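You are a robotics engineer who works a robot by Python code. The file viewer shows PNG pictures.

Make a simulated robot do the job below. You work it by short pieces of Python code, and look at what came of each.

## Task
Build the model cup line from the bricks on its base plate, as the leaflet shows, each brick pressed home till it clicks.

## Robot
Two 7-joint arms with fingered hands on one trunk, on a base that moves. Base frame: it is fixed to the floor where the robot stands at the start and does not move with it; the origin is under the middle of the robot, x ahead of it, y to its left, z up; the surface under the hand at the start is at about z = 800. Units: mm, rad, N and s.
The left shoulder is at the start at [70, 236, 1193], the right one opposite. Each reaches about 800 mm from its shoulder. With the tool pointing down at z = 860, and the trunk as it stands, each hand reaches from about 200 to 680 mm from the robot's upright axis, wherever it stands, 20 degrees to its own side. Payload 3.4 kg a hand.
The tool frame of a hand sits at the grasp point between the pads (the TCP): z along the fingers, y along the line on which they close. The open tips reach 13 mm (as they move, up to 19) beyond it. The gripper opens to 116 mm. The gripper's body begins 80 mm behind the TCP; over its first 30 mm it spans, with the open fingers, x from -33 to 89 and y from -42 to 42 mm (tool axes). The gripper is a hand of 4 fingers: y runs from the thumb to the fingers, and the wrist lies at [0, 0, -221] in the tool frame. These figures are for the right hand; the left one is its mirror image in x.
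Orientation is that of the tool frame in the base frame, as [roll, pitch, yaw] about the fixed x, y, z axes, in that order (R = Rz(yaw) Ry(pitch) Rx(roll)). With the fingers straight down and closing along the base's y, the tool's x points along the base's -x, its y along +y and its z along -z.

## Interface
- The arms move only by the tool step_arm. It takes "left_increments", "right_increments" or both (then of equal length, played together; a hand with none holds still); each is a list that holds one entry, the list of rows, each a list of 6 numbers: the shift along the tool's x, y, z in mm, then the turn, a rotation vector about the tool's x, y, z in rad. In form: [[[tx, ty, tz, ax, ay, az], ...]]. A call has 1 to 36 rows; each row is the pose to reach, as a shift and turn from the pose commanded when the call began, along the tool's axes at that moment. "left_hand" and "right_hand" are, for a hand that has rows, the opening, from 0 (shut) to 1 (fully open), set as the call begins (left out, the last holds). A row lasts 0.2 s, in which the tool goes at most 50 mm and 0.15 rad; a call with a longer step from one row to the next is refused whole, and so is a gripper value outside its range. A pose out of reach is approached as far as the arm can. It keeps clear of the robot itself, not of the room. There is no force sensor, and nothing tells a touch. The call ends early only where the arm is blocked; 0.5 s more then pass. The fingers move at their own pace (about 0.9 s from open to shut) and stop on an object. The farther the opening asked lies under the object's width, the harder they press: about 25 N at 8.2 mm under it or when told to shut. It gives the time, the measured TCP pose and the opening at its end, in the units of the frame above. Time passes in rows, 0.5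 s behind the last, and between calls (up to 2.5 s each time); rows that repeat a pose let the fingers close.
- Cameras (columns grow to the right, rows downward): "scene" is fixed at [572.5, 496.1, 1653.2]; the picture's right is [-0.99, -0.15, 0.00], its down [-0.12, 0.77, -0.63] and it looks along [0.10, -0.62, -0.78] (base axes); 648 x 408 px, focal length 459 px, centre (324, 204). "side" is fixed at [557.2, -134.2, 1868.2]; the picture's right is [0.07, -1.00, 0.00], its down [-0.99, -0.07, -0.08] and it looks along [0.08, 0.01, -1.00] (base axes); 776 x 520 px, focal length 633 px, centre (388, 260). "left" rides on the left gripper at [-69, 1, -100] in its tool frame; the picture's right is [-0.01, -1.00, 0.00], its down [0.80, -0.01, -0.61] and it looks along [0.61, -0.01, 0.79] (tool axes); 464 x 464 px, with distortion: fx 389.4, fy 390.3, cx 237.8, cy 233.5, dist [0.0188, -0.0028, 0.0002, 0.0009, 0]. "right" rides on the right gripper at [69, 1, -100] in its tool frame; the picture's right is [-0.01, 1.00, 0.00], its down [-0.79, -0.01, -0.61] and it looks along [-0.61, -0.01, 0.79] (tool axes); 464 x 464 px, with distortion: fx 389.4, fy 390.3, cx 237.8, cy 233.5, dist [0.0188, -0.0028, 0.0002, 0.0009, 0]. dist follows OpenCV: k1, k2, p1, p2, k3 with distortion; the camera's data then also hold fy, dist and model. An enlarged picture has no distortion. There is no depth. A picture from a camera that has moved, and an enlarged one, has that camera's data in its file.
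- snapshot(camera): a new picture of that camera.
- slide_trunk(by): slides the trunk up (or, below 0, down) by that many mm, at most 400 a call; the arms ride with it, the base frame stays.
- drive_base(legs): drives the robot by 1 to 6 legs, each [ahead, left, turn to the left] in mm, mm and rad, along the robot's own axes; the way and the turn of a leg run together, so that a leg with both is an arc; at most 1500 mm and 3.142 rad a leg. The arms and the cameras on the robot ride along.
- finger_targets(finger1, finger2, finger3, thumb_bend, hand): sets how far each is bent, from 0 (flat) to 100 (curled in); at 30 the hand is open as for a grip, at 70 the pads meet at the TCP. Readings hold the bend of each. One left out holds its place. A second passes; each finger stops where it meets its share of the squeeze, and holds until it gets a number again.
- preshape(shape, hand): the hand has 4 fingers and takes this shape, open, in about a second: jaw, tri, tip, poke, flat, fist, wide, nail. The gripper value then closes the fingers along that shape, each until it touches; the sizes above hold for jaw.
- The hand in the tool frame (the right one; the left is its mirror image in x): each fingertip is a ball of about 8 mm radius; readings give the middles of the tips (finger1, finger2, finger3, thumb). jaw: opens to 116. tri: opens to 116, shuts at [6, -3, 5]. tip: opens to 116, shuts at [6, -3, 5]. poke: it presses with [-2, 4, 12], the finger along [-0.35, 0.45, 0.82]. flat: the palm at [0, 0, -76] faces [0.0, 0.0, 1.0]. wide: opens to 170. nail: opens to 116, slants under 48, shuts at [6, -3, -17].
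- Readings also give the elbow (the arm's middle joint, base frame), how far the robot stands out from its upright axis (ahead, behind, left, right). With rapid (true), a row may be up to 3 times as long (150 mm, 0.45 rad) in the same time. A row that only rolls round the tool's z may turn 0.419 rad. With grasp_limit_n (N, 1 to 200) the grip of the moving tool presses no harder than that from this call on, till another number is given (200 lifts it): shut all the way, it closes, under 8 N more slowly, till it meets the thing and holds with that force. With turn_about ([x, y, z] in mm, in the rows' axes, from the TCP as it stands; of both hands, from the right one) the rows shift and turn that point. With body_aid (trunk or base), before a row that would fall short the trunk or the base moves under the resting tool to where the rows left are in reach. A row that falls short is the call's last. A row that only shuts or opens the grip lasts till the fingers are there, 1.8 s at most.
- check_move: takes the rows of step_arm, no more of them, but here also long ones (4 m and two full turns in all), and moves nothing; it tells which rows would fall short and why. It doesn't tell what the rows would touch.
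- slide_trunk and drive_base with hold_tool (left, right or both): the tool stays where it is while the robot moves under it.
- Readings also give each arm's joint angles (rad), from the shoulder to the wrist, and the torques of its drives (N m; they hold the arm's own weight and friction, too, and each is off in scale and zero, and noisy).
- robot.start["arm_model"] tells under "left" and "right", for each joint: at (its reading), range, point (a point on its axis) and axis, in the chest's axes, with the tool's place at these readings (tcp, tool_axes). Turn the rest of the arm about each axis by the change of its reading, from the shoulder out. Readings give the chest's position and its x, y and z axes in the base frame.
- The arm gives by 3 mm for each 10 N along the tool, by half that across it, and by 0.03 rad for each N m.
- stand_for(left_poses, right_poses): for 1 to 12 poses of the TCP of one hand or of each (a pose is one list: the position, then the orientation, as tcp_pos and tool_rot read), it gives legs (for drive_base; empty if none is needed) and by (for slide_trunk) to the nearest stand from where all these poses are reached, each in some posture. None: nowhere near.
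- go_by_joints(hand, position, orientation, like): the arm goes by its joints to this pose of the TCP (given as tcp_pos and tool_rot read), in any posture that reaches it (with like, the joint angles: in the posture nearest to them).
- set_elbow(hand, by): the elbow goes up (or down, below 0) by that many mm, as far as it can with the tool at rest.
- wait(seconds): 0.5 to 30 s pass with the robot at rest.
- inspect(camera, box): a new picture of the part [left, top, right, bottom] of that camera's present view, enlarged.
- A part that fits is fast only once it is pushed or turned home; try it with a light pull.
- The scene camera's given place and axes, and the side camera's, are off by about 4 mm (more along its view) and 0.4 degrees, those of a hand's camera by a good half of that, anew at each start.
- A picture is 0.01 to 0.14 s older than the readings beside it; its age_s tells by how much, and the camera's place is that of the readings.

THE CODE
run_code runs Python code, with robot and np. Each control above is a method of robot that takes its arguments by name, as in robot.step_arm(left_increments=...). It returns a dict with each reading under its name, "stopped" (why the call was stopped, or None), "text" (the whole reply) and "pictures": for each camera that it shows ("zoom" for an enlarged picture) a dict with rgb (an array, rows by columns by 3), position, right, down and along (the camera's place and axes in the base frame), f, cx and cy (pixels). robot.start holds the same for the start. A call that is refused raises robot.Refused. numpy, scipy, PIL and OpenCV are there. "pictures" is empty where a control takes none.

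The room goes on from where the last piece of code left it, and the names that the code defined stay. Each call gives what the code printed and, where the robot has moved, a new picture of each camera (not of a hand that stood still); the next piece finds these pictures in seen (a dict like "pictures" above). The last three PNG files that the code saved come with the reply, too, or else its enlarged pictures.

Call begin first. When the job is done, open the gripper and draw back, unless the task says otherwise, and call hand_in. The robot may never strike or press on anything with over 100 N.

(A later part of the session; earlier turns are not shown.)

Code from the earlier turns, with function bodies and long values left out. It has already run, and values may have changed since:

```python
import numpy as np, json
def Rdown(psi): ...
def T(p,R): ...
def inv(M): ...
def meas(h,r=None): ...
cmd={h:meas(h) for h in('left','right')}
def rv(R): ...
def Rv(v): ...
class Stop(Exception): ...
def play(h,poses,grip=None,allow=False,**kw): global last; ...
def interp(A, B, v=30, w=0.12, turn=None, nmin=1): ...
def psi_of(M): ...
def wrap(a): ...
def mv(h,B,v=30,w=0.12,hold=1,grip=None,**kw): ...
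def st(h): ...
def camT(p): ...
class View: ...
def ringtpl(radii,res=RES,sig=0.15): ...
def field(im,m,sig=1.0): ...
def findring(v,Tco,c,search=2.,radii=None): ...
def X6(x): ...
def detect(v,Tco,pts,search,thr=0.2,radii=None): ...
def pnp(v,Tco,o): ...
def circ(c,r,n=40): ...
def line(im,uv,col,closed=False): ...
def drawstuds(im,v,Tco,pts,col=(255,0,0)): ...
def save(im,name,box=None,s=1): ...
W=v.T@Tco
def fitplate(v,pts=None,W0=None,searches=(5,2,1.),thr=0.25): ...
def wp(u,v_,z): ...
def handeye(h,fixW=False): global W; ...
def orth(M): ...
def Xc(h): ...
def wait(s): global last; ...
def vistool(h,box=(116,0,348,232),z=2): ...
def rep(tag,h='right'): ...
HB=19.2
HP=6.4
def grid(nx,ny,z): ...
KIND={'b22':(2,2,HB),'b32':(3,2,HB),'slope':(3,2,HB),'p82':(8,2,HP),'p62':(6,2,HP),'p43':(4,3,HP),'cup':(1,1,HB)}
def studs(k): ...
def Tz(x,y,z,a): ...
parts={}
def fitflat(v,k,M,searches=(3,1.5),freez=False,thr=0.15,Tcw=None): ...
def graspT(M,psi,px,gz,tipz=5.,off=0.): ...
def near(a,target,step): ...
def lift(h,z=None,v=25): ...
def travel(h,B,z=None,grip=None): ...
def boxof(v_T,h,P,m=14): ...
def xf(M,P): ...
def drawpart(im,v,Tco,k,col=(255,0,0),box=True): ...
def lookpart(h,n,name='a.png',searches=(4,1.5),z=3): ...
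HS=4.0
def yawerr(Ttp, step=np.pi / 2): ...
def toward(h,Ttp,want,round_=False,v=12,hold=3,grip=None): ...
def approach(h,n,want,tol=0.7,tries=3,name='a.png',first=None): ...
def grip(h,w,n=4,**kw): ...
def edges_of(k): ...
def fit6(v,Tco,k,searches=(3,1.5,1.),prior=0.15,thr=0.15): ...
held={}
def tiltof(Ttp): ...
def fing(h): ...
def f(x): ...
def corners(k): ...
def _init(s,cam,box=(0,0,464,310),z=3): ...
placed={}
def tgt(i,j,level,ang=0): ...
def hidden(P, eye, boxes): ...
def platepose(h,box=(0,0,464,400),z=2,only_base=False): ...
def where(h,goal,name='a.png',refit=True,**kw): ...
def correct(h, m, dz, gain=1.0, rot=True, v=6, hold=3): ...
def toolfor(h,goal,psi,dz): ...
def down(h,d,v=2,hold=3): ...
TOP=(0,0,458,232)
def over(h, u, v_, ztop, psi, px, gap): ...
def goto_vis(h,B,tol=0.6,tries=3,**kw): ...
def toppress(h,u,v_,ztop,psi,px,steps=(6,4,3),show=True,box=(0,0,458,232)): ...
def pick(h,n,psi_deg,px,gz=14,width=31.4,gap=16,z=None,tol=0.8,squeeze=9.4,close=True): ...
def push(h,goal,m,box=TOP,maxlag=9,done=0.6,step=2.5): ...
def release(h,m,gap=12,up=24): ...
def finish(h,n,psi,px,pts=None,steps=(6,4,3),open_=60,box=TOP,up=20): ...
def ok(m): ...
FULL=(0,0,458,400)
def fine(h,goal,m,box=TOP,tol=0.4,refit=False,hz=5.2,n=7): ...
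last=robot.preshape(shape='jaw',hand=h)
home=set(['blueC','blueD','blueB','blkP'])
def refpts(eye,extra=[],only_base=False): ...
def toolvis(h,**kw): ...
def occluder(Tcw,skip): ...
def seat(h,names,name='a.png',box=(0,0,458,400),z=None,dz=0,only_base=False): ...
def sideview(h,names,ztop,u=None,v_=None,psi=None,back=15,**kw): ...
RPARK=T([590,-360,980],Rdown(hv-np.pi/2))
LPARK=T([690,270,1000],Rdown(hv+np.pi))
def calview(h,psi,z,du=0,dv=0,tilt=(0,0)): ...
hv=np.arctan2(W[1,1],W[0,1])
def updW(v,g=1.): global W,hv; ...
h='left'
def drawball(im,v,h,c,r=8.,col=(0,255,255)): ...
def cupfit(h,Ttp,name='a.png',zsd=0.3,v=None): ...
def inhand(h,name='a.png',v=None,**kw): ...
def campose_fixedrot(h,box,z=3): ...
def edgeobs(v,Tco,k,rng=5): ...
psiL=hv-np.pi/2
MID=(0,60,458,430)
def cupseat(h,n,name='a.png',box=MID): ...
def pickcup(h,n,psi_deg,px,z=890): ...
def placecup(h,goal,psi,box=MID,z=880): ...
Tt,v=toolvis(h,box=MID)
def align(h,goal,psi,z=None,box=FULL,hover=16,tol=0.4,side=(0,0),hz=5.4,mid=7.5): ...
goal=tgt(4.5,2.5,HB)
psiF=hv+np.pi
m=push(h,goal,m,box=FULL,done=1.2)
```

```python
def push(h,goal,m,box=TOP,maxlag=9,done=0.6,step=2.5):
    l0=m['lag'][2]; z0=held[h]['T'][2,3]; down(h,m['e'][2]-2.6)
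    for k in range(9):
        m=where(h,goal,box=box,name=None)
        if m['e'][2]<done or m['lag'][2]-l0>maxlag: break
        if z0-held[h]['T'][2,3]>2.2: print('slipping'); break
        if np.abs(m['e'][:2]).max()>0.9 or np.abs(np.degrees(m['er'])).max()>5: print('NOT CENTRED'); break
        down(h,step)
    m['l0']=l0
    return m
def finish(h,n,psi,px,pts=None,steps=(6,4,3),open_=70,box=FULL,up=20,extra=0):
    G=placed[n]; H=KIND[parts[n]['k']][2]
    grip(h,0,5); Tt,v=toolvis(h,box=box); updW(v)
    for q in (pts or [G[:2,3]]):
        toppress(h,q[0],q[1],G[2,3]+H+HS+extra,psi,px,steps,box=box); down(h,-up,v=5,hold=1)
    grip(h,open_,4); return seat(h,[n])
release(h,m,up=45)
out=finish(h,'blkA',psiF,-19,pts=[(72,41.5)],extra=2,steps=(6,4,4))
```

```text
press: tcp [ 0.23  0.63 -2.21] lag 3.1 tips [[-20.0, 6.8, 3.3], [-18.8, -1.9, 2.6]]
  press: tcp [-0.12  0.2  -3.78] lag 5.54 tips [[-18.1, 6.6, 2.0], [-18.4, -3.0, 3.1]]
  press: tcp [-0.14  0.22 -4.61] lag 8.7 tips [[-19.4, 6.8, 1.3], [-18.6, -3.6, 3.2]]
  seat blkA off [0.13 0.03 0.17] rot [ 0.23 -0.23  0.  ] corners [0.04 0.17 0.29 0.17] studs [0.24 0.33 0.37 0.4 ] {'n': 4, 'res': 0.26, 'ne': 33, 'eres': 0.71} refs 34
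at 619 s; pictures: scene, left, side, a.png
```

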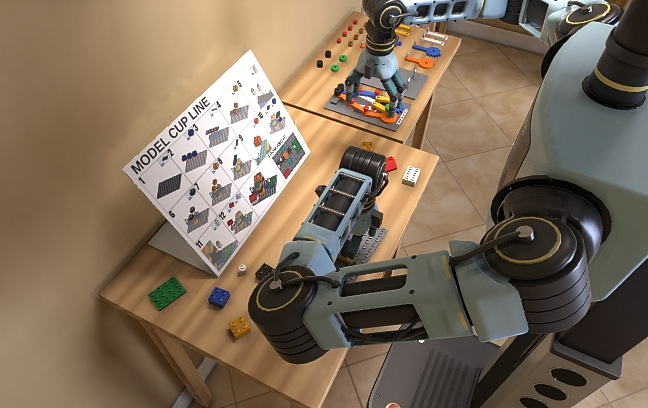

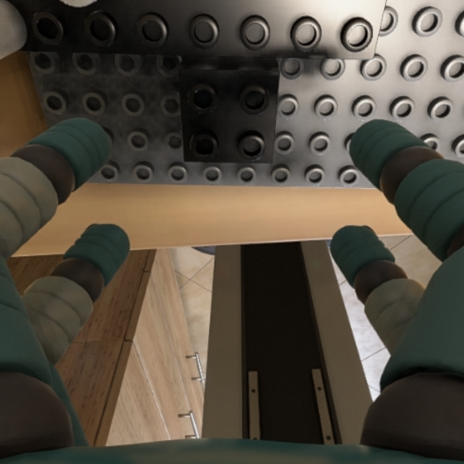

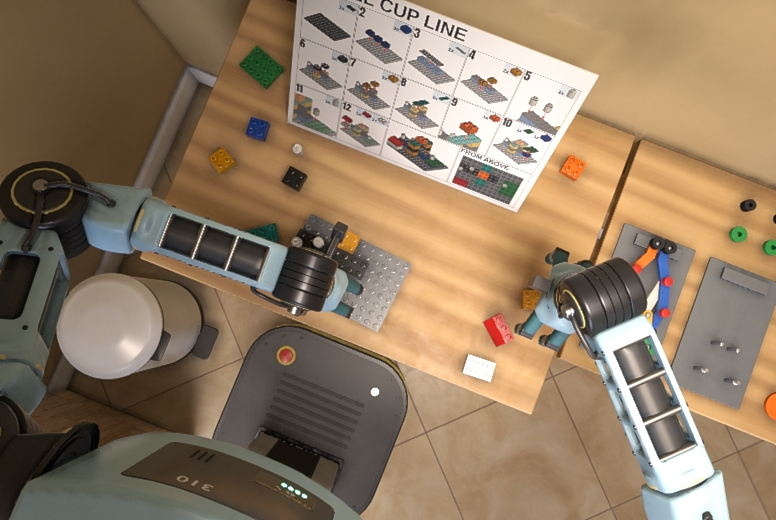

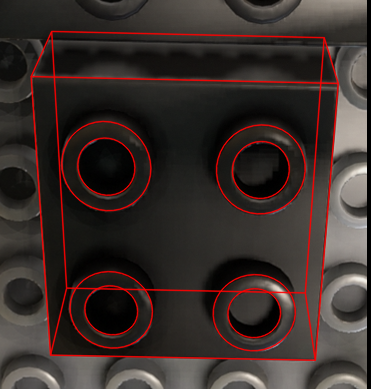

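```python
out=finish(h,'blkA',psiF,-19,pts=[(72,40)],steps=(8,4,3))
out=sideview(h,['blkA'],HB+HP+HB,psi=hv-np.pi/2)
```

```text
press: tcp [-0.32  1.05 -0.82] lag 7.49 tips [[-19.2, 6.2, 2.2], [-18.0, -2.8, 3.6]]
  press: tcp [-0.35  0.95 -1.46] lag 10.85 tips [[-19.3, 4.8, 1.9], [-19.8, -2.9, 4.1]]
  press: tcp [-0.36  1.08 -2.1 ] lag 13.22 tips [[-19.3, 4.8, 1.9], [-19.2, -2.9, 3.2]]
  seat blkA off [ 0.04 -0.08 -0.07] rot [ 0.15  0.01 -0.08] corners [-0.11 -0.11 -0.03 -0.02] studs [0.2  0.3  0.27 0.3 ] {'n': 4, 'res': 0.44, 'ne': 33, 'eres': 0.62} refs 31
  seat blkA off [ 0.08 -0.03 -0.09] rot [ 0.15  0.33 -0.13] corners [-0.04 -0.22 -0.14  0.04] studs [0.27 0.34 0.18 0.23] {'n': 4, 'res': 0.18, 'ne': 42, 'eres': 0.39} refs 67
at 637 s; pictures: scene, left, side, a.png
```

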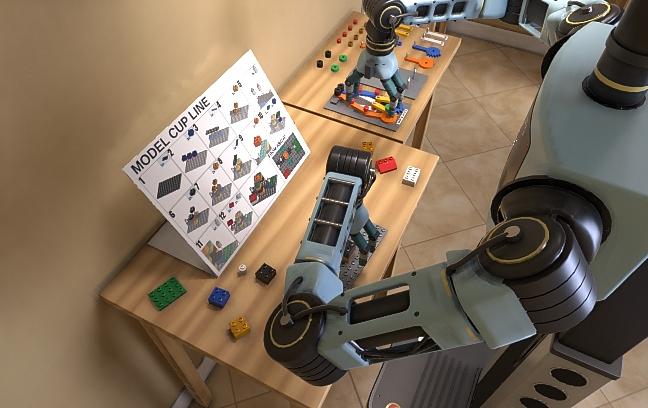

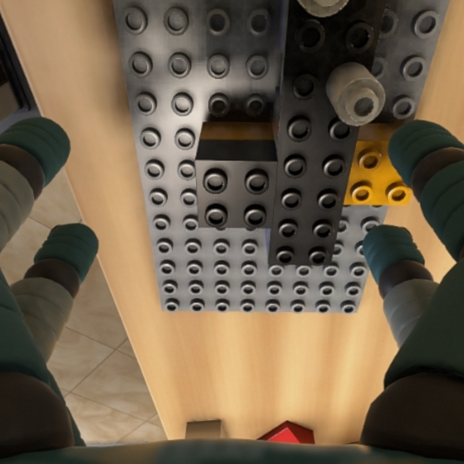

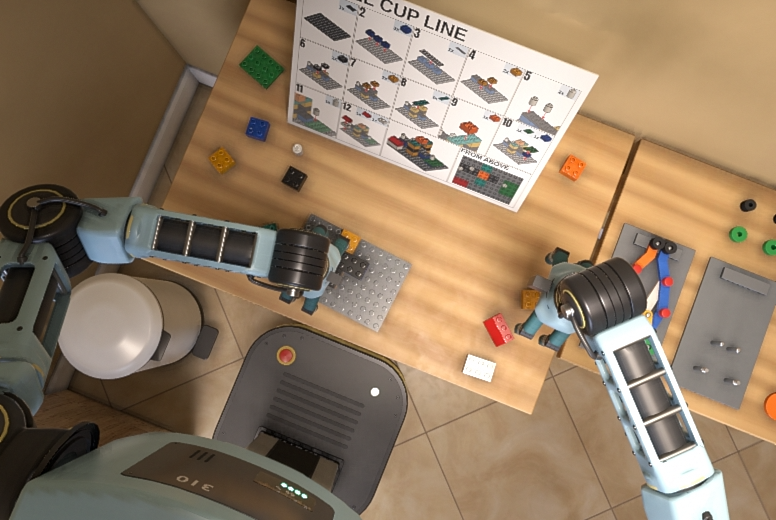

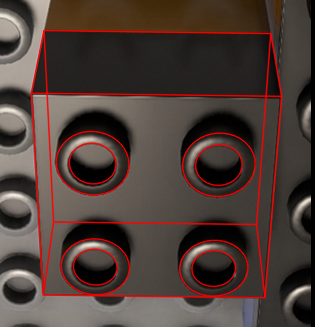

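```python
home.add('blkA')
pick(h,'blkB',245,19,gz=15,gap=13,z=895); st(h)
```

```text
blkB in tool [19.74 -1.1  48.6 ] world [769.2  29.5 799.2] yaw -114.82 n 4 res 0.16 dz -0.28
blkB in tool [18.39 -1.45 25.24] world [769.5  28.8 799.7] yaw -114.72 n 4 res 0.12 dz 0.28
blkB in tool [18.37 -0.59 19.99] world [769.8  30.1 799.6] yaw -114.75 n 4 res 0.18 dz 0.14
tips [[-18.8, 18.7, 4.1], [19.1, 21.6, 5.7], [20.4, -20.9, 5.3], [-19.4, -19.1, 5.3]] w 22.8 [63.0, 61.0, 61.0, 62.0]
in hand [18.53 -0.49 20.59] tilt [0.08 0.44] yaw -0.13 {'n': 4, 'res': 0.31, 'ne': 40, 'eres': 0.29}
left pos [777.7  47.1 844. ] psi -114.76 z [ 0.002 -0.004 -1.   ] cmd-meas [ 1.14 -1.2   0.61] [ 0.24  0.11 -0.21] q [0.953, 0.651, -1.302, 1.511, -2.049, 1.417, 0.716] w 22.8
at 648 s; pictures: scene, left, side, a.png
```

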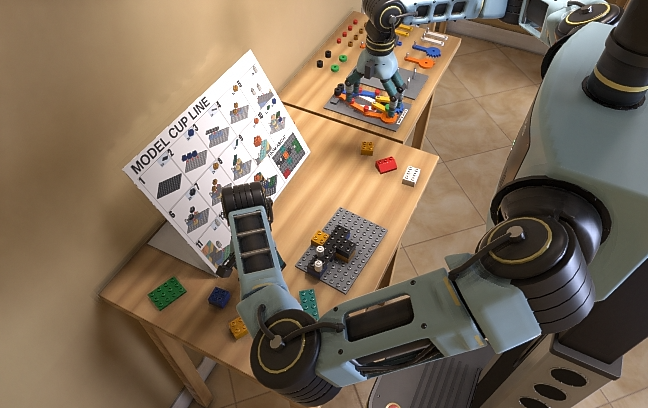

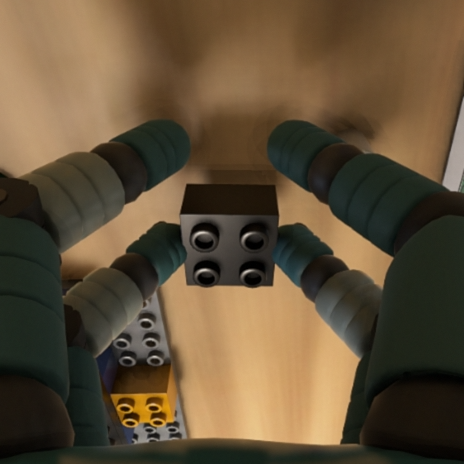

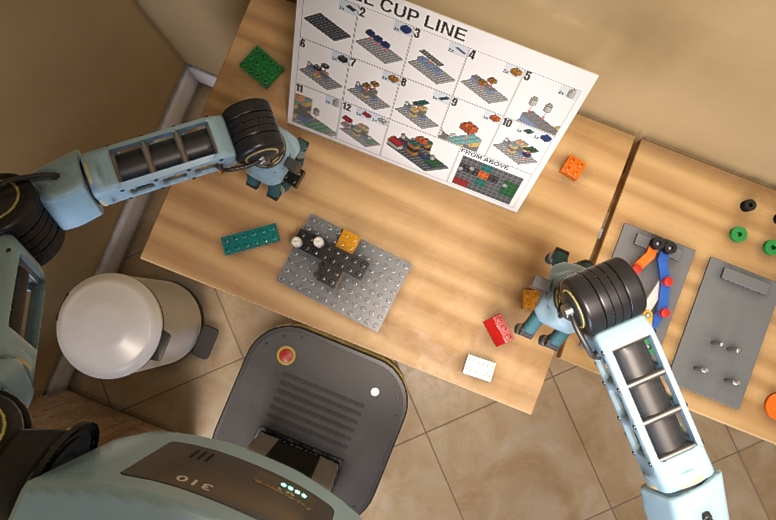

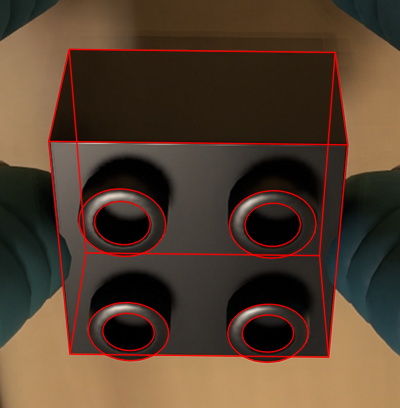

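```python
goal=tgt(4.5,6.5,HB); psiF=hv+np.pi
lift(h,895); B=cmd[h].copy(); B[:2,3]=[720,20]; mv(h,B,hold=0)
m=align(h,goal,psiF,z=897,side=(1,2.5),hover=30,box=(0,60,458,440))
m=push(h,goal,m,box=(0,60,458,440),done=1.2); inhand(h)
```

```text
in hand [18.37 -0.18 20.14] tilt [ 0.19 -0.08] yaw -0.15 {'n': 4, 'res': 0.12, 'ne': 38, 'eres': 0.59}
  off uvz [-1.14  0.16 30.6 ] rot [-0.08  0.67  0.28] refs 24 0.20 vis-cmd [0.4  0.77 0.09]
  off uvz [1.73 0.69 6.96] rot [ 0.22  0.1  -0.24] refs 22 0.15 vis-cmd [-1.66  0.73 -0.39]
  off uvz [0.04 0.75 5.2 ] rot [ 0.22  0.08 -0.21] refs 23 0.16 vis-cmd [-1.09  0.62 -0.51]
  off uvz [0.75 0.18 5.8 ] rot [-0.26 -0.13  0.28] refs 22 0.17 vis-cmd [-1.29  0.04 -0.19]
  off uvz [-0.14  0.15  5.17] rot [-0.26 -0.12  0.27] refs 23 0.17 vis-cmd [-0.92  0.44 -0.51]
in hand [18.22 -0.17 19.88] tilt [ 0.36 -0.18] yaw -0.13 {'n': 4, 'res': 0.32, 'ne': 36, 'eres': 0.68}
  off uvz [-0.01  0.13  3.45] rot [-0.11 -0.03  0.09] refs 21 0.14 vis-cmd [-1.14  0.33  0.07]
in hand [17.75 -0.1  19.44] tilt [ 1.75 -0.37] yaw -0.06 {'n': 4, 'res': 0.29, 'ne': 39, 'eres': 0.69}
  off uvz [-0.05  0.12  2.95] rot [1.23 0.13 0.02] refs 21 0.16 vis-cmd [-1.58  0.49  1.63]
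in hand [18.1  -0.14 19.35] tilt [ 0.63 -0.41] yaw -0.34 {'n': 4, 'res': 0.33, 'ne': 40, 'eres': 0.6}
  off uvz [-0.09  0.1   1.39] rot [ 0.34  0.02 -0.04] refs 25 0.22 vis-cmd [-1.34  0.41  2.54]
in hand [18.31 -0.11 19.32] tilt [ 0.38 -0.51] yaw -0.34 {'n': 4, 'res': 0.31, 'ne': 38, 'eres': 0.36}
  off uvz [-0.08 -0.04 -0.14] rot [ 0.15  0.1  -0.13] refs 25 0.22 vis-cmd [-1.32  0.33  3.49]
in hand [18.34 -0.11 19.33] tilt [ 0.39 -0.51] yaw -0.34 {'n': 4, 'res': 0.23, 'ne': 39, 'eres': 0.4}
at 664 s; pictures: scene, left, side, b.png, a.png
```

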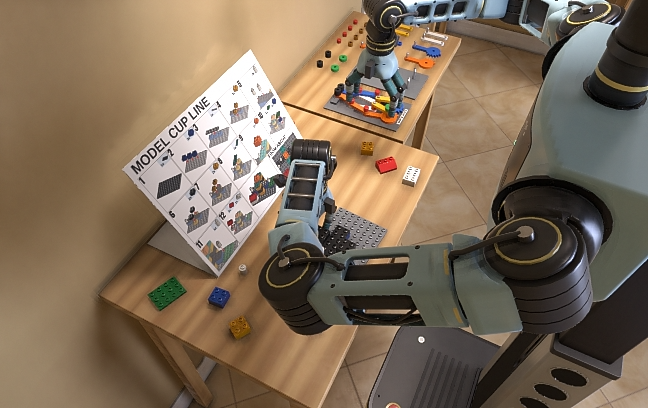

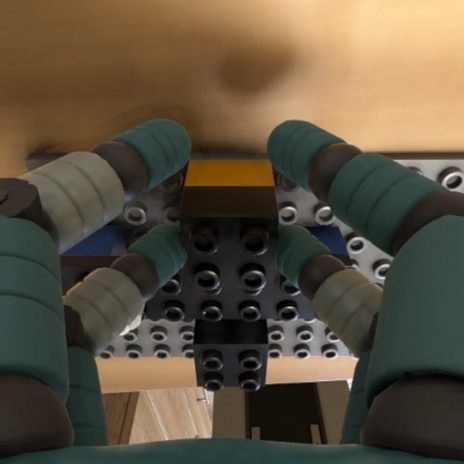

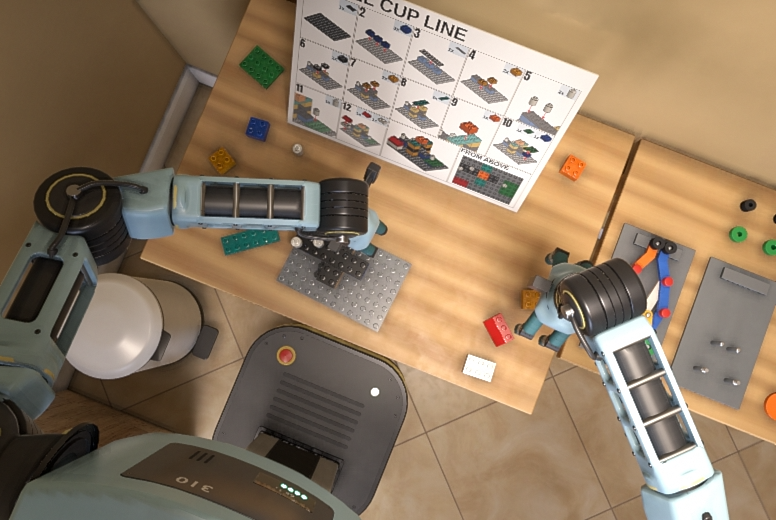

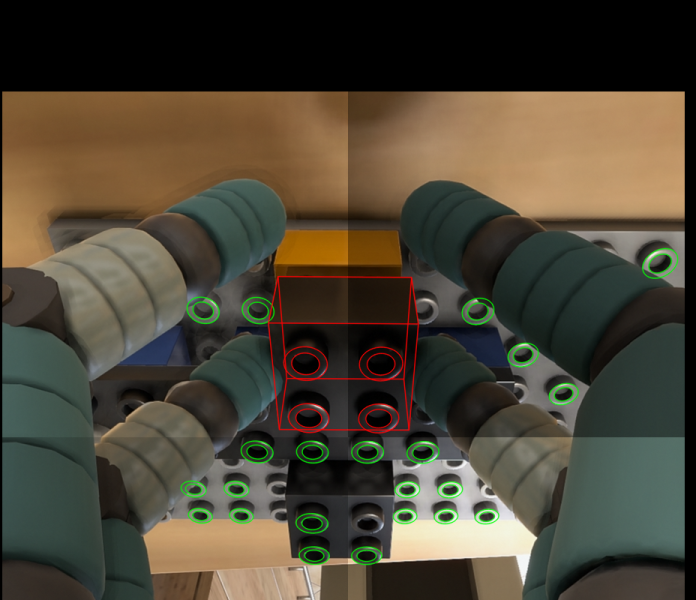

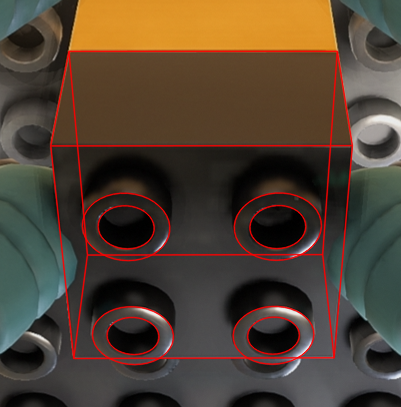

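```python
release(h,m); out=finish(h,'blkB',psiF,19,steps=(8,4,3),box=(0,60,458,440))
out=seat(h,['blkA','blkB'],name='b.png')
home.add('blkB')
pick(h,'yelA',223,19,gz=15,gap=14,z=900); st(h)
```

```text
press: tcp [ 0.43 -1.44 -1.14] lag 6.22 tips [[19.0, 4.0, 2.8], [18.9, -4.8, 3.7]]
  press: tcp [ 0.18 -1.91 -1.86] lag 9.51 tips [[19.0, 4.0, 2.8], [19.6, -5.3, 2.1]]
  press: tcp [-0.16 -2.61 -2.33] lag 12.04 tips [[19.0, 4.0, 2.8], [19.3, -4.5, 1.2]]
  seat blkB off [-0.1   0.03  0.04] rot [ 0.05  0.31 -0.26] corners [ 0.14  0.12 -0.06 -0.03] studs [-0.04  0.1  -0.03  0.02] {'n': 4, 'res': 0.73, 'ne': 43, 'eres': 0.55} refs 46
  seat blkA off [ 0.06 -0.12 -0.03] rot [ 0.18  0.14 -0.18] corners [-0.05 -0.12 -0.02  0.05] studs [0.05 0.16 0.09 0.2 ] {'n': 4, 'res': 0.2, 'ne': 34, 'eres': 0.48} refs 46
  seat blkB off [-0.1   0.03  0.05] rot [ 0.03  0.3  -0.26] corners [ 0.14  0.12 -0.04 -0.03] studs [-0.04  0.1  -0.02  0.02] {'n': 4, 'res': 0.75, 'ne': 43, 'eres': 0.53} refs 46
yelA in tool [19.57 -1.99 47.17] world [791.9 153.8 800. ] yaw -46.74 n 4 res 0.1 dz 0.58
yelA in tool [18.2  -0.28 25.8 ] world [792.2 153.7 800.5] yaw -46.74 n 4 res 0.17 dz 1.08
yelA in tool [19.12  0.54 20.74] world [792.5 153.7 799.6] yaw -46.77 n 4 res 0.1 dz 0.19
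tips [[-19.1, 18.8, 3.5], [18.4, 20.7, 5.1], [19.1, -21.1, 5.0], [-18.9, -18.6, 5.2]] w 22.6 [63.0, 61.0, 61.0, 62.0]
in hand [19.25  0.05 20.89] tilt [-0.1  -0.36] yaw -0.18 {'n': 4, 'res': 0.2, 'ne': 42, 'eres': 0.39}
left pos [805.9 165.5 845.3] psi -136.88 z [ 0.003  0.    -1.   ] cmd-meas [1.   0.74 0.18] [-0.01  0.15  0.04] q [0.965, 0.956, -1.333, 1.562, -1.918, 1.304, 0.113] w 22.6
at 693 s; pictures: scene, left, side, b.png, a.png
```

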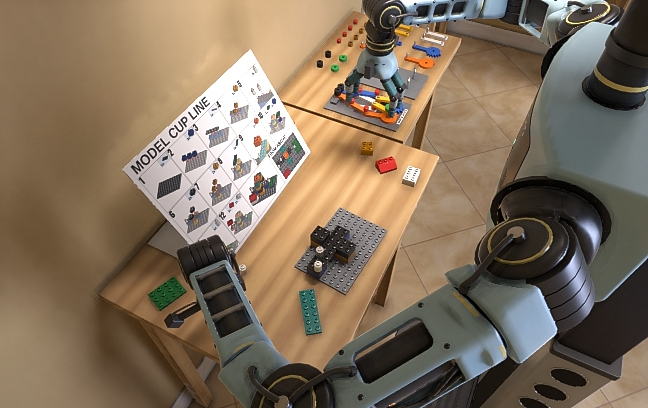

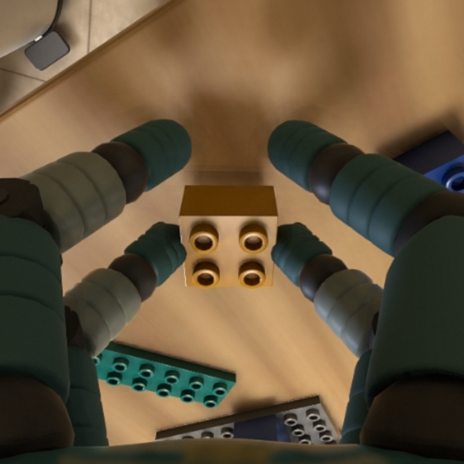

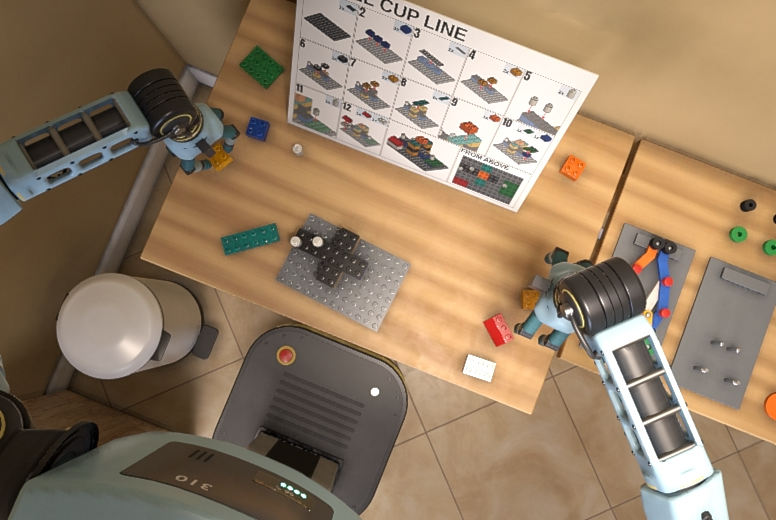

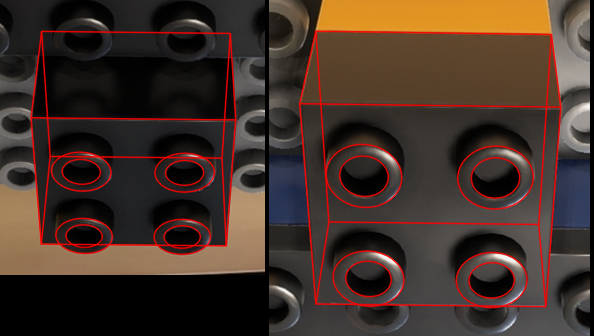

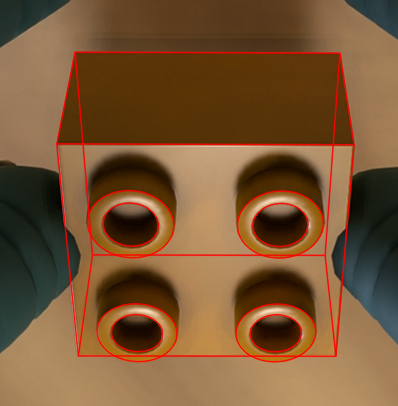

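```python
goal=tgt(4.5,6.5,2*HB); psiF=hv+np.pi; BX=(0,40,458,440)
m=align(h,goal,psiF,z=900,hover=18,box=BX)
m=push(h,goal,m,box=BX,done=1.2)
if ok(m):
    release(h,m); out=finish(h,'yelA',psiF,19,steps=(8,4,3),box=BX)
```

```text
in hand [18.78 -0.27 20.37] tilt [ 0.34 -0.01] yaw -0.13 {'n': 4, 'res': 0.65, 'ne': 39, 'eres': 0.49}
  off uvz [ 3.39 -0.52 18.75] rot [ 0.47 -0.45  0.16] refs 19 0.21 vis-cmd [-2.08 -2.35  0.23]
  plate moved by [-0.1  1.6] -0.05
  off uvz [-0.78 -1.81  7.13] rot [0.12 0.06 0.13] refs 19 0.22 vis-cmd [-3.61  0.66 -0.1 ]
  off uvz [-0.41  0.83  4.99] rot [ 0.06  0.09 -0.34] refs 16 0.19 vis-cmd [-2.54  0.38 -0.48]
  off uvz [0.29 0.5  5.43] rot [0.01 0.16 0.18] refs 19 0.18 vis-cmd [-2.48 -0.1  -0.45]
  off uvz [-0.58  0.53  5.89] rot [-0.    0.14  0.15] refs 17 0.18 vis-cmd [-1.87  0.36  0.04]
  off uvz [-0.41  1.01  5.4 ] rot [-0.21 -0.51 -0.34] refs 18 0.18 vis-cmd [-0.9   0.28 -0.03]
  off uvz [ 0.15 -0.11  5.76] rot [-0.11  0.24  0.2 ] refs 18 0.19 vis-cmd [-1.36  0.16  0.29]
in hand [18.39 -0.41 20.08] tilt [ 1.36 -0.16] yaw -0.09 {'n': 4, 'res': 0.64, 'ne': 39, 'eres': 0.45}
  off uvz [-0.14  0.2   3.44] rot [ 0.88  0.32 -0.01] refs 18 0.17 vis-cmd [-1.27  0.55  0.84]
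in hand [18.76 -0.35 19.66] tilt [ 0.44 -0.5 ] yaw -0.03 {'n': 4, 'res': 0.42, 'ne': 39, 'eres': 0.46}
  off uvz [-0.08  0.13  3.03] rot [-0.16  0.72 -0.13] refs 20 0.15 vis-cmd [-1.02  0.27  2.47]
in hand [19.3  -0.28 19.56] tilt [-1.63 -0.5 ] yaw -0.08 {'n': 4, 'res': 0.28, 'ne': 39, 'eres': 0.54}
  off uvz [-0.11  0.08  1.22] rot [-2.32  0.71 -0.06] refs 22 0.25 vis-cmd [-0.55  0.04  3.02]
in hand [18.73  0.21 19.37] tilt [ 0.87 -0.03] yaw -0.14 {'n': 4, 'res': 0.41, 'ne': 41, 'eres': 0.5}
  off uvz [0.02 0.09 0.  ] rot [ 0.2   0.34 -0.1 ] refs 18 0.23 vis-cmd [-1.35 -0.37  4.13]
  plate moved by [-0.1 -1.5] 0.04
  press: tcp [-0.44 -1.54 -0.96] lag 5.97 tips [[19.5, 5.0, 4.8], [18.9, -3.5, 3.0]]
  press: tcp [-0.58 -1.85 -1.38] lag 9.55 tips [[19.5, 5.0, 4.8], [19.0, -4.5, 2.8]]
  press: tcp [-0.62 -1.85 -1.65] lag 12.27 tips [[19.5, 5.0, 4.8], [19.0, -4.5, 2.8]]
  seat yelA off [-0.01  0.09  0.17] rot [ 0.17  0.11 -0.16] corners [0.15 0.09 0.18 0.25] studs [0.04 0.11 0.11 0.24] {'n': 4, 'res': 0.57, 'ne': 43, 'eres': 0.47} refs 49
at 724 s; pictures: scene, left, side, b.png, a.png
```

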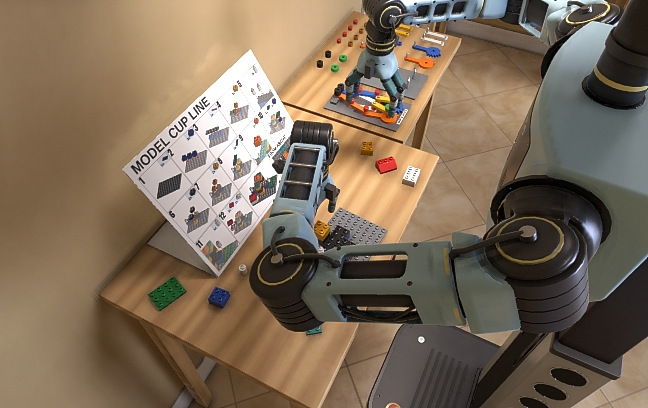

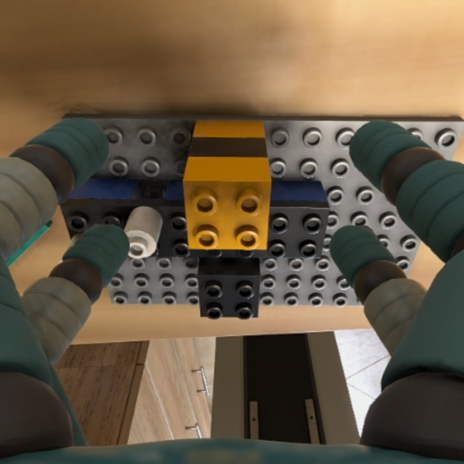

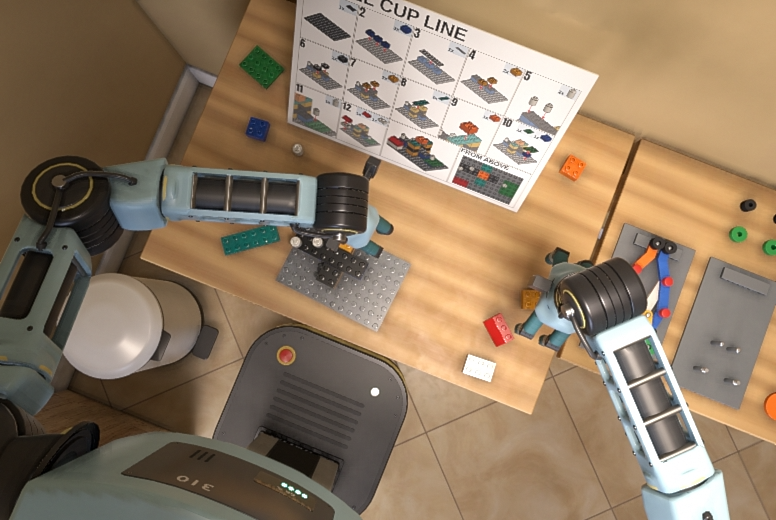

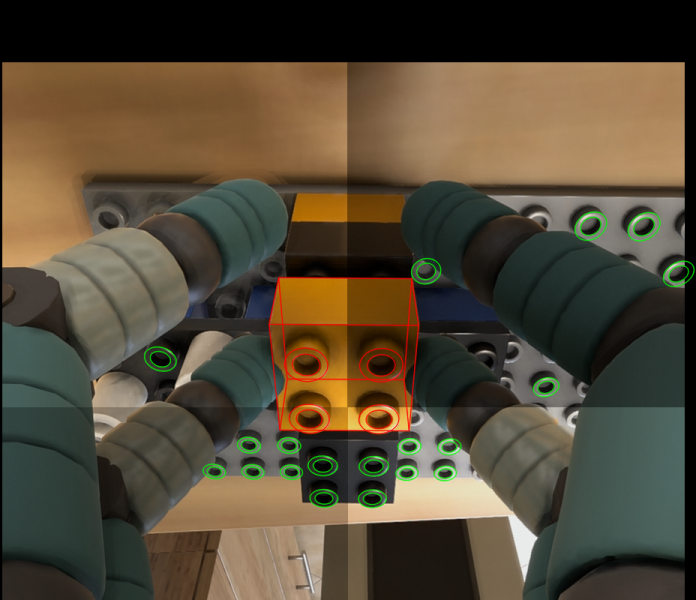

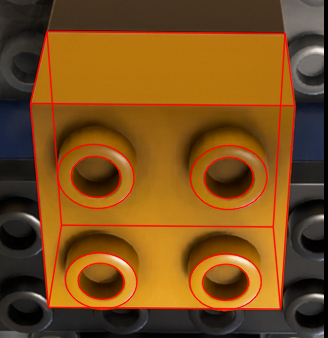

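```python
home.add('yelA')
travel('left',LPARK,z=930)
h='right'
pick(h,'yelD',-88,-19,gz=15,gap=14,z=900); st(h)
goal=tgt(4.5,2.5,2*HB); psiR=hv-np.pi/2
m=align(h,goal,psiR,z=905,hover=26,box=FULL)
m=push(h,goal,m,box=FULL,done=1.2)
```

```text
yelD in tool [-19.3    0.08  48.44] world [ 592.3 -380.5  799.3] yaw -87.86 n 4 res 0.11 dz -0.19
yelD in tool [-19.72  -0.15  25.24] world [ 592.1 -380.   799.7] yaw -87.82 n 4 res 0.14 dz 0.25
yelD in tool [-19.05   0.99  19.38] world [ 591.8 -380.4  800.2] yaw -87.83 n 4 res 0.21 dz 0.79
yelD in tool [-19.64  -0.14  20.96] world [ 591.9 -380.2  799.2] yaw -87.9 n 4 res 0.33 dz -0.28
yelD in tool [-17.64  -0.36  19.39] world [ 592.6 -380.   800.1] yaw -87.86 n 4 res 0.12 dz 0.62
tips [[18.9, 18.7, 3.8], [-20.0, 20.6, 5.0], [-20.0, -20.9, 4.9], [19.0, -19.5, 5.4]] w 22.4 [63.0, 61.0, 61.0, 63.0]
in hand [-17.67   0.4   19.3 ] tilt [-0.29 -0.06] yaw -0.09 {'n': 4, 'res': 0.15, 'ne': 41, 'eres': 0.41}
right pos [ 593.5 -398.3  843.9] psi -87.83 z [ 0.001  0.002 -1.   ] cmd-meas [-0.9  -0.01  0.52] [-0.12  0.03  0.11] q [0.85, 1.025, -1.234, 1.667, -1.96, 1.314, 0.272] w 22.4
in hand [-17.44   0.37  19.07] tilt [-0.39 -0.04] yaw -0.07 {'n': 4, 'res': 0.25, 'ne': 43, 'eres': 0.44}
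  off uvz [-0.36 -0.46 26.98] rot [ 0.12 -0.14  0.07] refs 28 0.16 vis-cmd [-0.23  0.75  0.76]
  off uvz [1.4  0.37 7.56] rot [-0.2   0.17  0.1 ] refs 25 0.13 vis-cmd [-0.36 -0.77  0.77]
  off uvz [-0.02  0.    4.63] rot [ 0.   -0.31 -0.39] refs 27 0.15 vis-cmd [-0.39 -0.4   0.1 ]
  off uvz [-0.06  0.46  5.35] rot [0.11 0.32 0.11] refs 26 0.14 vis-cmd [ 0.01 -0.62 -0.05]
  off uvz [ 1.3  -0.09  5.84] rot [-0.36 -0.01  0.1 ] refs 27 0.16 vis-cmd [-0.58 -1.8   0.4 ]
  off uvz [ 0.17 -0.35  4.27] rot [ 0.29 -0.26  0.1 ] refs 26 0.12 vis-cmd [-0.9  -1.54 -0.65]
in hand [-17.3    0.44  18.9 ] tilt [-0.61 -0.04] yaw 0.11 {'n': 4, 'res': 0.23, 'ne': 41, 'eres': 0.51}
  off uvz [ 0.16 -0.08  3.86] rot [ 0.28 -0.46 -0.01] refs 26 0.16 vis-cmd [-0.51 -1.56  0.43]
in hand [-17.41   0.47  18.76] tilt [-0.37 -0.06] yaw 0.11 {'n': 4, 'res': 0.28, 'ne': 41, 'eres': 0.53}
  off uvz [ 0.15 -0.05  3.44] rot [ 0.22 -0.08 -0.08] refs 26 0.14 vis-cmd [-0.53 -1.71  2.33]
in hand [-17.03   0.23  18.31] tilt [-1.56  0.13] yaw 0.06 {'n': 4, 'res': 0.23, 'ne': 42, 'eres': 0.55}
  off uvz [ 0.16 -0.05  3.11] rot [ 0.53 -1.09 -0.11] refs 26 0.13 vis-cmd [-0.68 -1.3   3.99]
in hand [-16.44   0.13  17.9 ] tilt [-4.18  0.17] yaw 0.06 {'n': 4, 'res': 0.18, 'ne': 42, 'eres': 0.43}
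  off uvz [ 0.23 -0.07  2.19] rot [ 0.66 -3.58 -0.14] refs 26 0.16 vis-cmd [-0.62 -0.8   5.13]
in hand [-17.09   0.27  18.  ] tilt [-1.13 -0.2 ] yaw 0.06 {'n': 4, 'res': 0.28, 'ne': 42, 'eres': 0.51}
  off uvz [ 0.12 -0.06  0.03] rot [ 0.21 -0.52 -0.14] refs 25 0.13 vis-cmd [-0.68 -1.37  5.56]
at 756 s; pictures: scene, right, left, side, a.png, b.png
```

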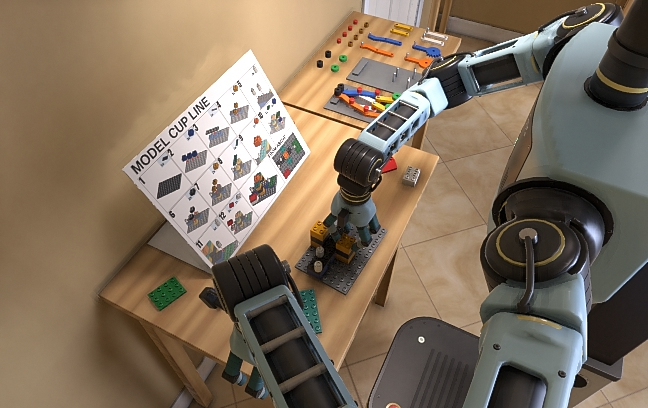

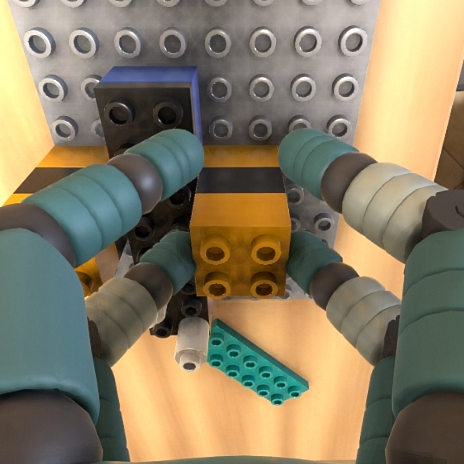

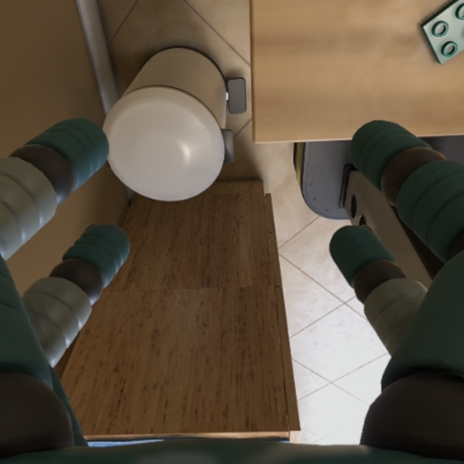

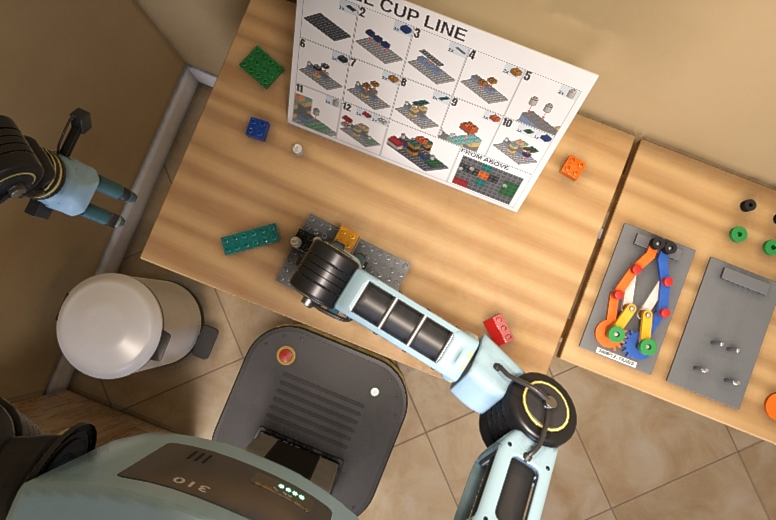

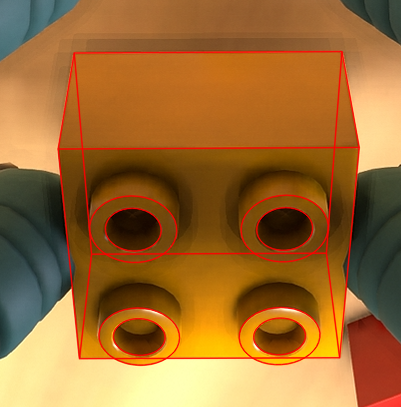

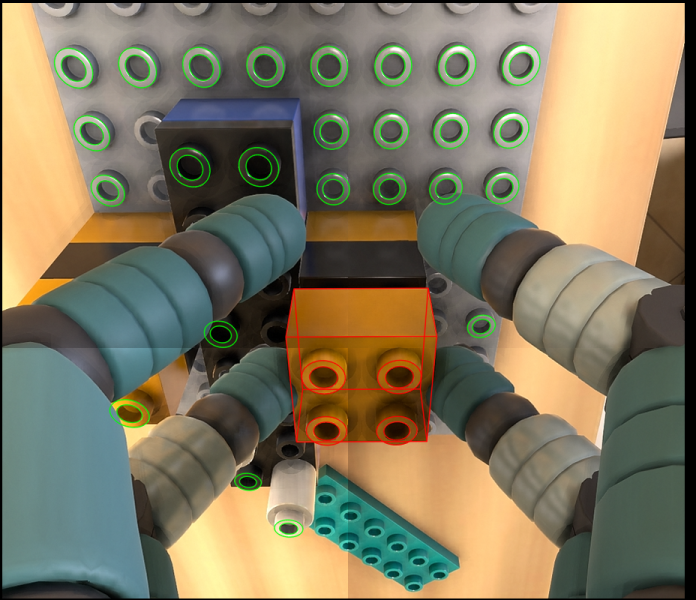

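```python
release(h,m,gap=11); out=finish(h,'yelD',psiR,-19,steps=(8,4,3))
out=seat(h,['yelD','yelA'],name=None); home.add('yelD')
def lowpose(h,aim,heading,dist,tilt=np.radians(35)):
    # camera at dist from aim (world), standing in the direction 'heading' from it
    sx=1 if h=='right' else -1
    R=Rdown(heading if h=='right' else heading+np.pi)@Rv([0,-sx*tilt,0])
    Tc=T([0,0,0],R)@Xc(h); eye=np.array(aim)-Tc[:3,2]*dist
    return T(eye-Tc[:3,3],R)
B=lowpose(h,wp(88,72,28),hv-np.pi/2,235); print(B[:3,3],B[:3,2],(inv(W)@B)[:3,3])
C=B.copy(); C[2,3]=915; lift(h,915); mv(h,C,hold=0); mv(h,B,v=15,hold=4); st(h)
bx=boxof(cmd[h]@Xc(h),h,[wp(88,20,-12),wp(88,124,-12),wp(88,20,62),wp(88,124,62)],8); print(bx)
v=View(h,bx,5); save(v.im,'a.png',np.array(bx)*5)
```

```text
plate moved by [-0.7  1.2] 0.39
  press: tcp [-1.18  0.02 -1.45] lag 7.09 tips [[-18.8, 4.0, 1.9], [-18.7, -5.0, 3.0]]
  press: tcp [-1.59  0.22 -2.15] lag 10.39 tips [[-18.9, 4.1, 1.0], [-18.7, -5.0, 3.0]]
  press: tcp [-2.54  1.11 -3.03] lag 12.51 tips [[-19.3, 2.5, 1.5], [-18.7, -5.0, 3.0]]
  seat yelD off [ 0.05 -0.    0.07] rot [ 0.31 -0.27 -0.11] corners [-0.09  0.06  0.23  0.08] studs [0.14 0.1  0.13 0.16] {'n': 4, 'res': 0.26, 'ne': 43, 'eres': 0.47} refs 42
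  seat yelD off [ 0.07 -0.01  0.06] rot [ 0.32 -0.3  -0.1 ] corners [-0.11  0.06  0.23  0.07] studs [0.11 0.08 0.13 0.15] {'n': 4, 'res': 0.22, 'ne': 43, 'eres': 0.51} refs 42
  seat yelA off [ 0.14 -0.19  0.14] rot [-0.16 -0.27 -0.65] corners [0.11 0.26 0.17 0.02] studs [-0.02  0.08] {'n': 2, 'res': 0.1, 'ne': 25, 'eres': 0.82} refs 42
[ 587.747 -170.995  868.403] [ 0.22   0.53  -0.819] [198.228  70.852  58.557]
right pos [ 587.9 -170.8  870. ] psi -112.41 z [ 0.217  0.531 -0.819] cmd-meas [-0.15 -0.2  -1.6 ] [-0.04 -0.07 -0.17] q [0.543, 0.958, -1.077, 2.004, -1.841, 0.939, 0.866] w 69.8
(np.float64(139.90917249933028), np.float64(165.08165798372607), np.float64(336.18824355980894), np.float64(297.93868629092566))
at 777 s; pictures: scene, right, side, a.png
```

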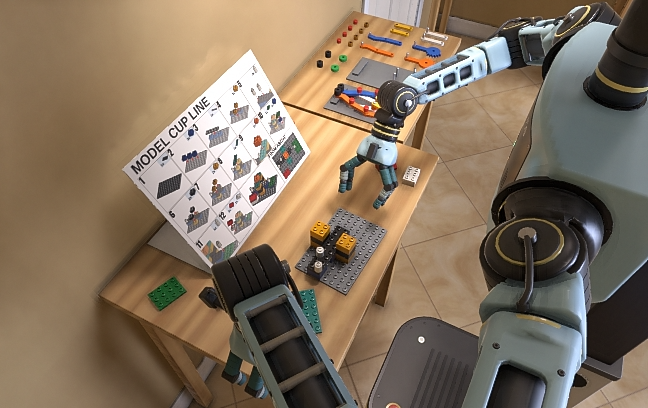

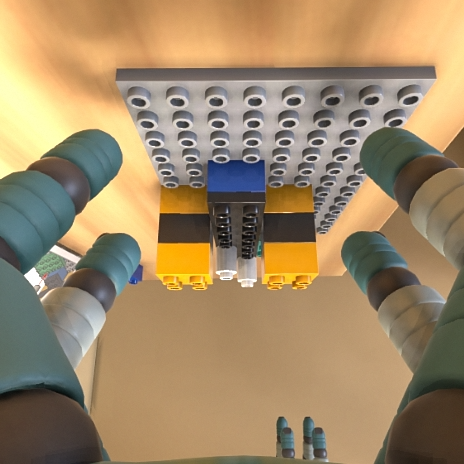

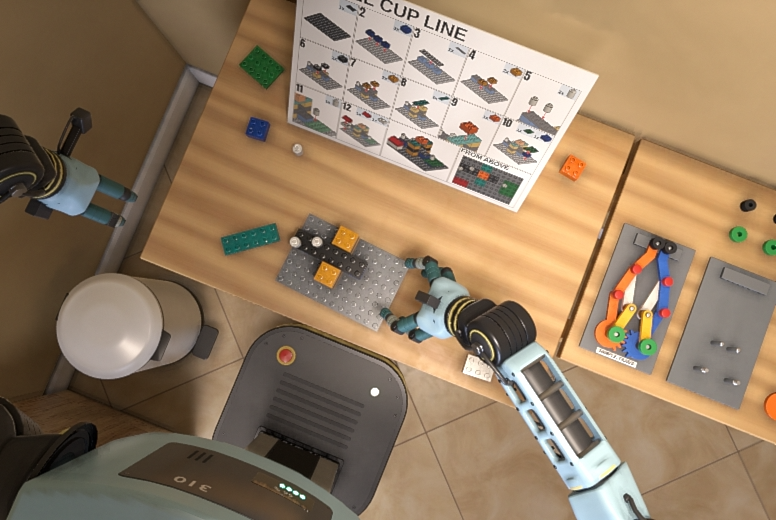

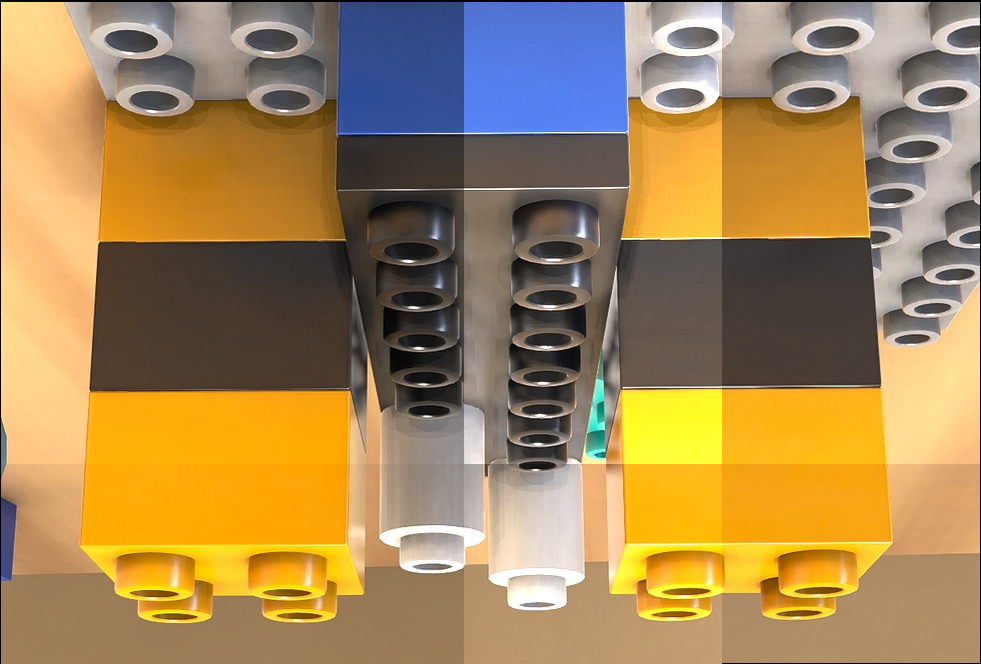

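```python
B=cmd[h].copy(); B[:3,3]+=[-5,-40,70]; mv(h,B,hold=0); mv(h,RPARK)
h='left'
def nails_down(h,n,psi_deg,width,open_,z=900):
    global last
    M=parts[n]['M']; psi=near(psi_of(M),np.radians(psi_deg),np.pi/2)
    travel(h,T(M[:3,3]+[0,0,40],Rdown(psi)),z=z)
    last=robot.preshape(shape='nail',hand=h); grip(h,open_,5)
    tz=np.array(last[h+'_fingertips'])[:,2].mean(); fing(h)
    Ttp,v=lookpart(h,n,None)
    toward(h,Ttp,[0,0,tz+25]); Ttp,v=lookpart(h,n,None)
    Ttp=approach(h,n,[0,0,tz+12.5],tol=0.9,first=Ttp,name=None)
    for k in range(7):
        z0=Ttp[2,3]; down(h,1.5); Ttp,v=lookpart(h,n); print(cmd[h][2,3].round(2),last[h+'_joint torques'])
        if z0-Ttp[2,3]<0.6 and Ttp[2,3]<tz+10.6: break
    held[h]=dict(n=n,T=Ttp,w=width); return Ttp
Ttp=nails_down(h,'teal',289,31.4,42); st(h)
```

```text
tips [[-18.9, 27.0, -15.3], [18.1, 27.4, -14.6], [19.5, -26.1, -15.1], [-19.7, -27.0, -15.1]] w 41.7 [60.0, 60.0, 60.0, 48.0]
teal in tool [ 0.8  -2.43 39.76] world [662.6  97.  799.9] yaw -70.57 n 12 res 0.44 dz 0.42
teal in tool [-0.66  0.89  9.24] world [662.4  96.9 800.2] yaw -70.65 n 12 res 0.56 dz 0.77
teal in tool [ 0.74  0.77 -1.65] world [662.8  96.9 800.1] yaw -70.61 n 12 res 0.56 dz 0.61
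teal in tool [ 1.35  0.48 -3.08] world [662.6  96.5 799.4] yaw -70.64 n 12 res 0.53 dz -0.09
796.4 [7.94, 3.16, 5.15, 2.73, 0.05, 0.04, -0.09]
teal in tool [ 1.74  0.21 -4.66] world [663.4  96.6 799.5] yaw -70.53 n 12 res 0.52 dz 0.01
794.9 [7.77, 3.16, 5.13, 2.76, 0.05, 0.04, -0.06]
teal in tool [ 1.08  0.73 -5.67] world [663.3  96.9 799.5] yaw -70.48 n 12 res 0.48 dz 0.09
793.4 [7.66, 2.47, 4.67, 2.61, 0.04, 0.04, -0.06]
teal in tool [ 1.05  0.75 -5.91] world [663.3  96.9 799.1] yaw -70.49 n 12 res 0.58 dz -0.31
791.9 [5.88, 2.77, 3.36, 2.23, 0.29, 0.01, -0.07]
left pos [663.   98.3 793.3] psi -70.53 z [-0.    -0.001 -1.   ] cmd-meas [ 0.51 -1.1  -1.4 ] [ 0.07 -0.01 -0.31] q [0.815, 0.897, -1.485, 1.913, -2.204, 1.265, 1.754] w 41.2
at 795 s; pictures: scene, right, left, side, a.png
```

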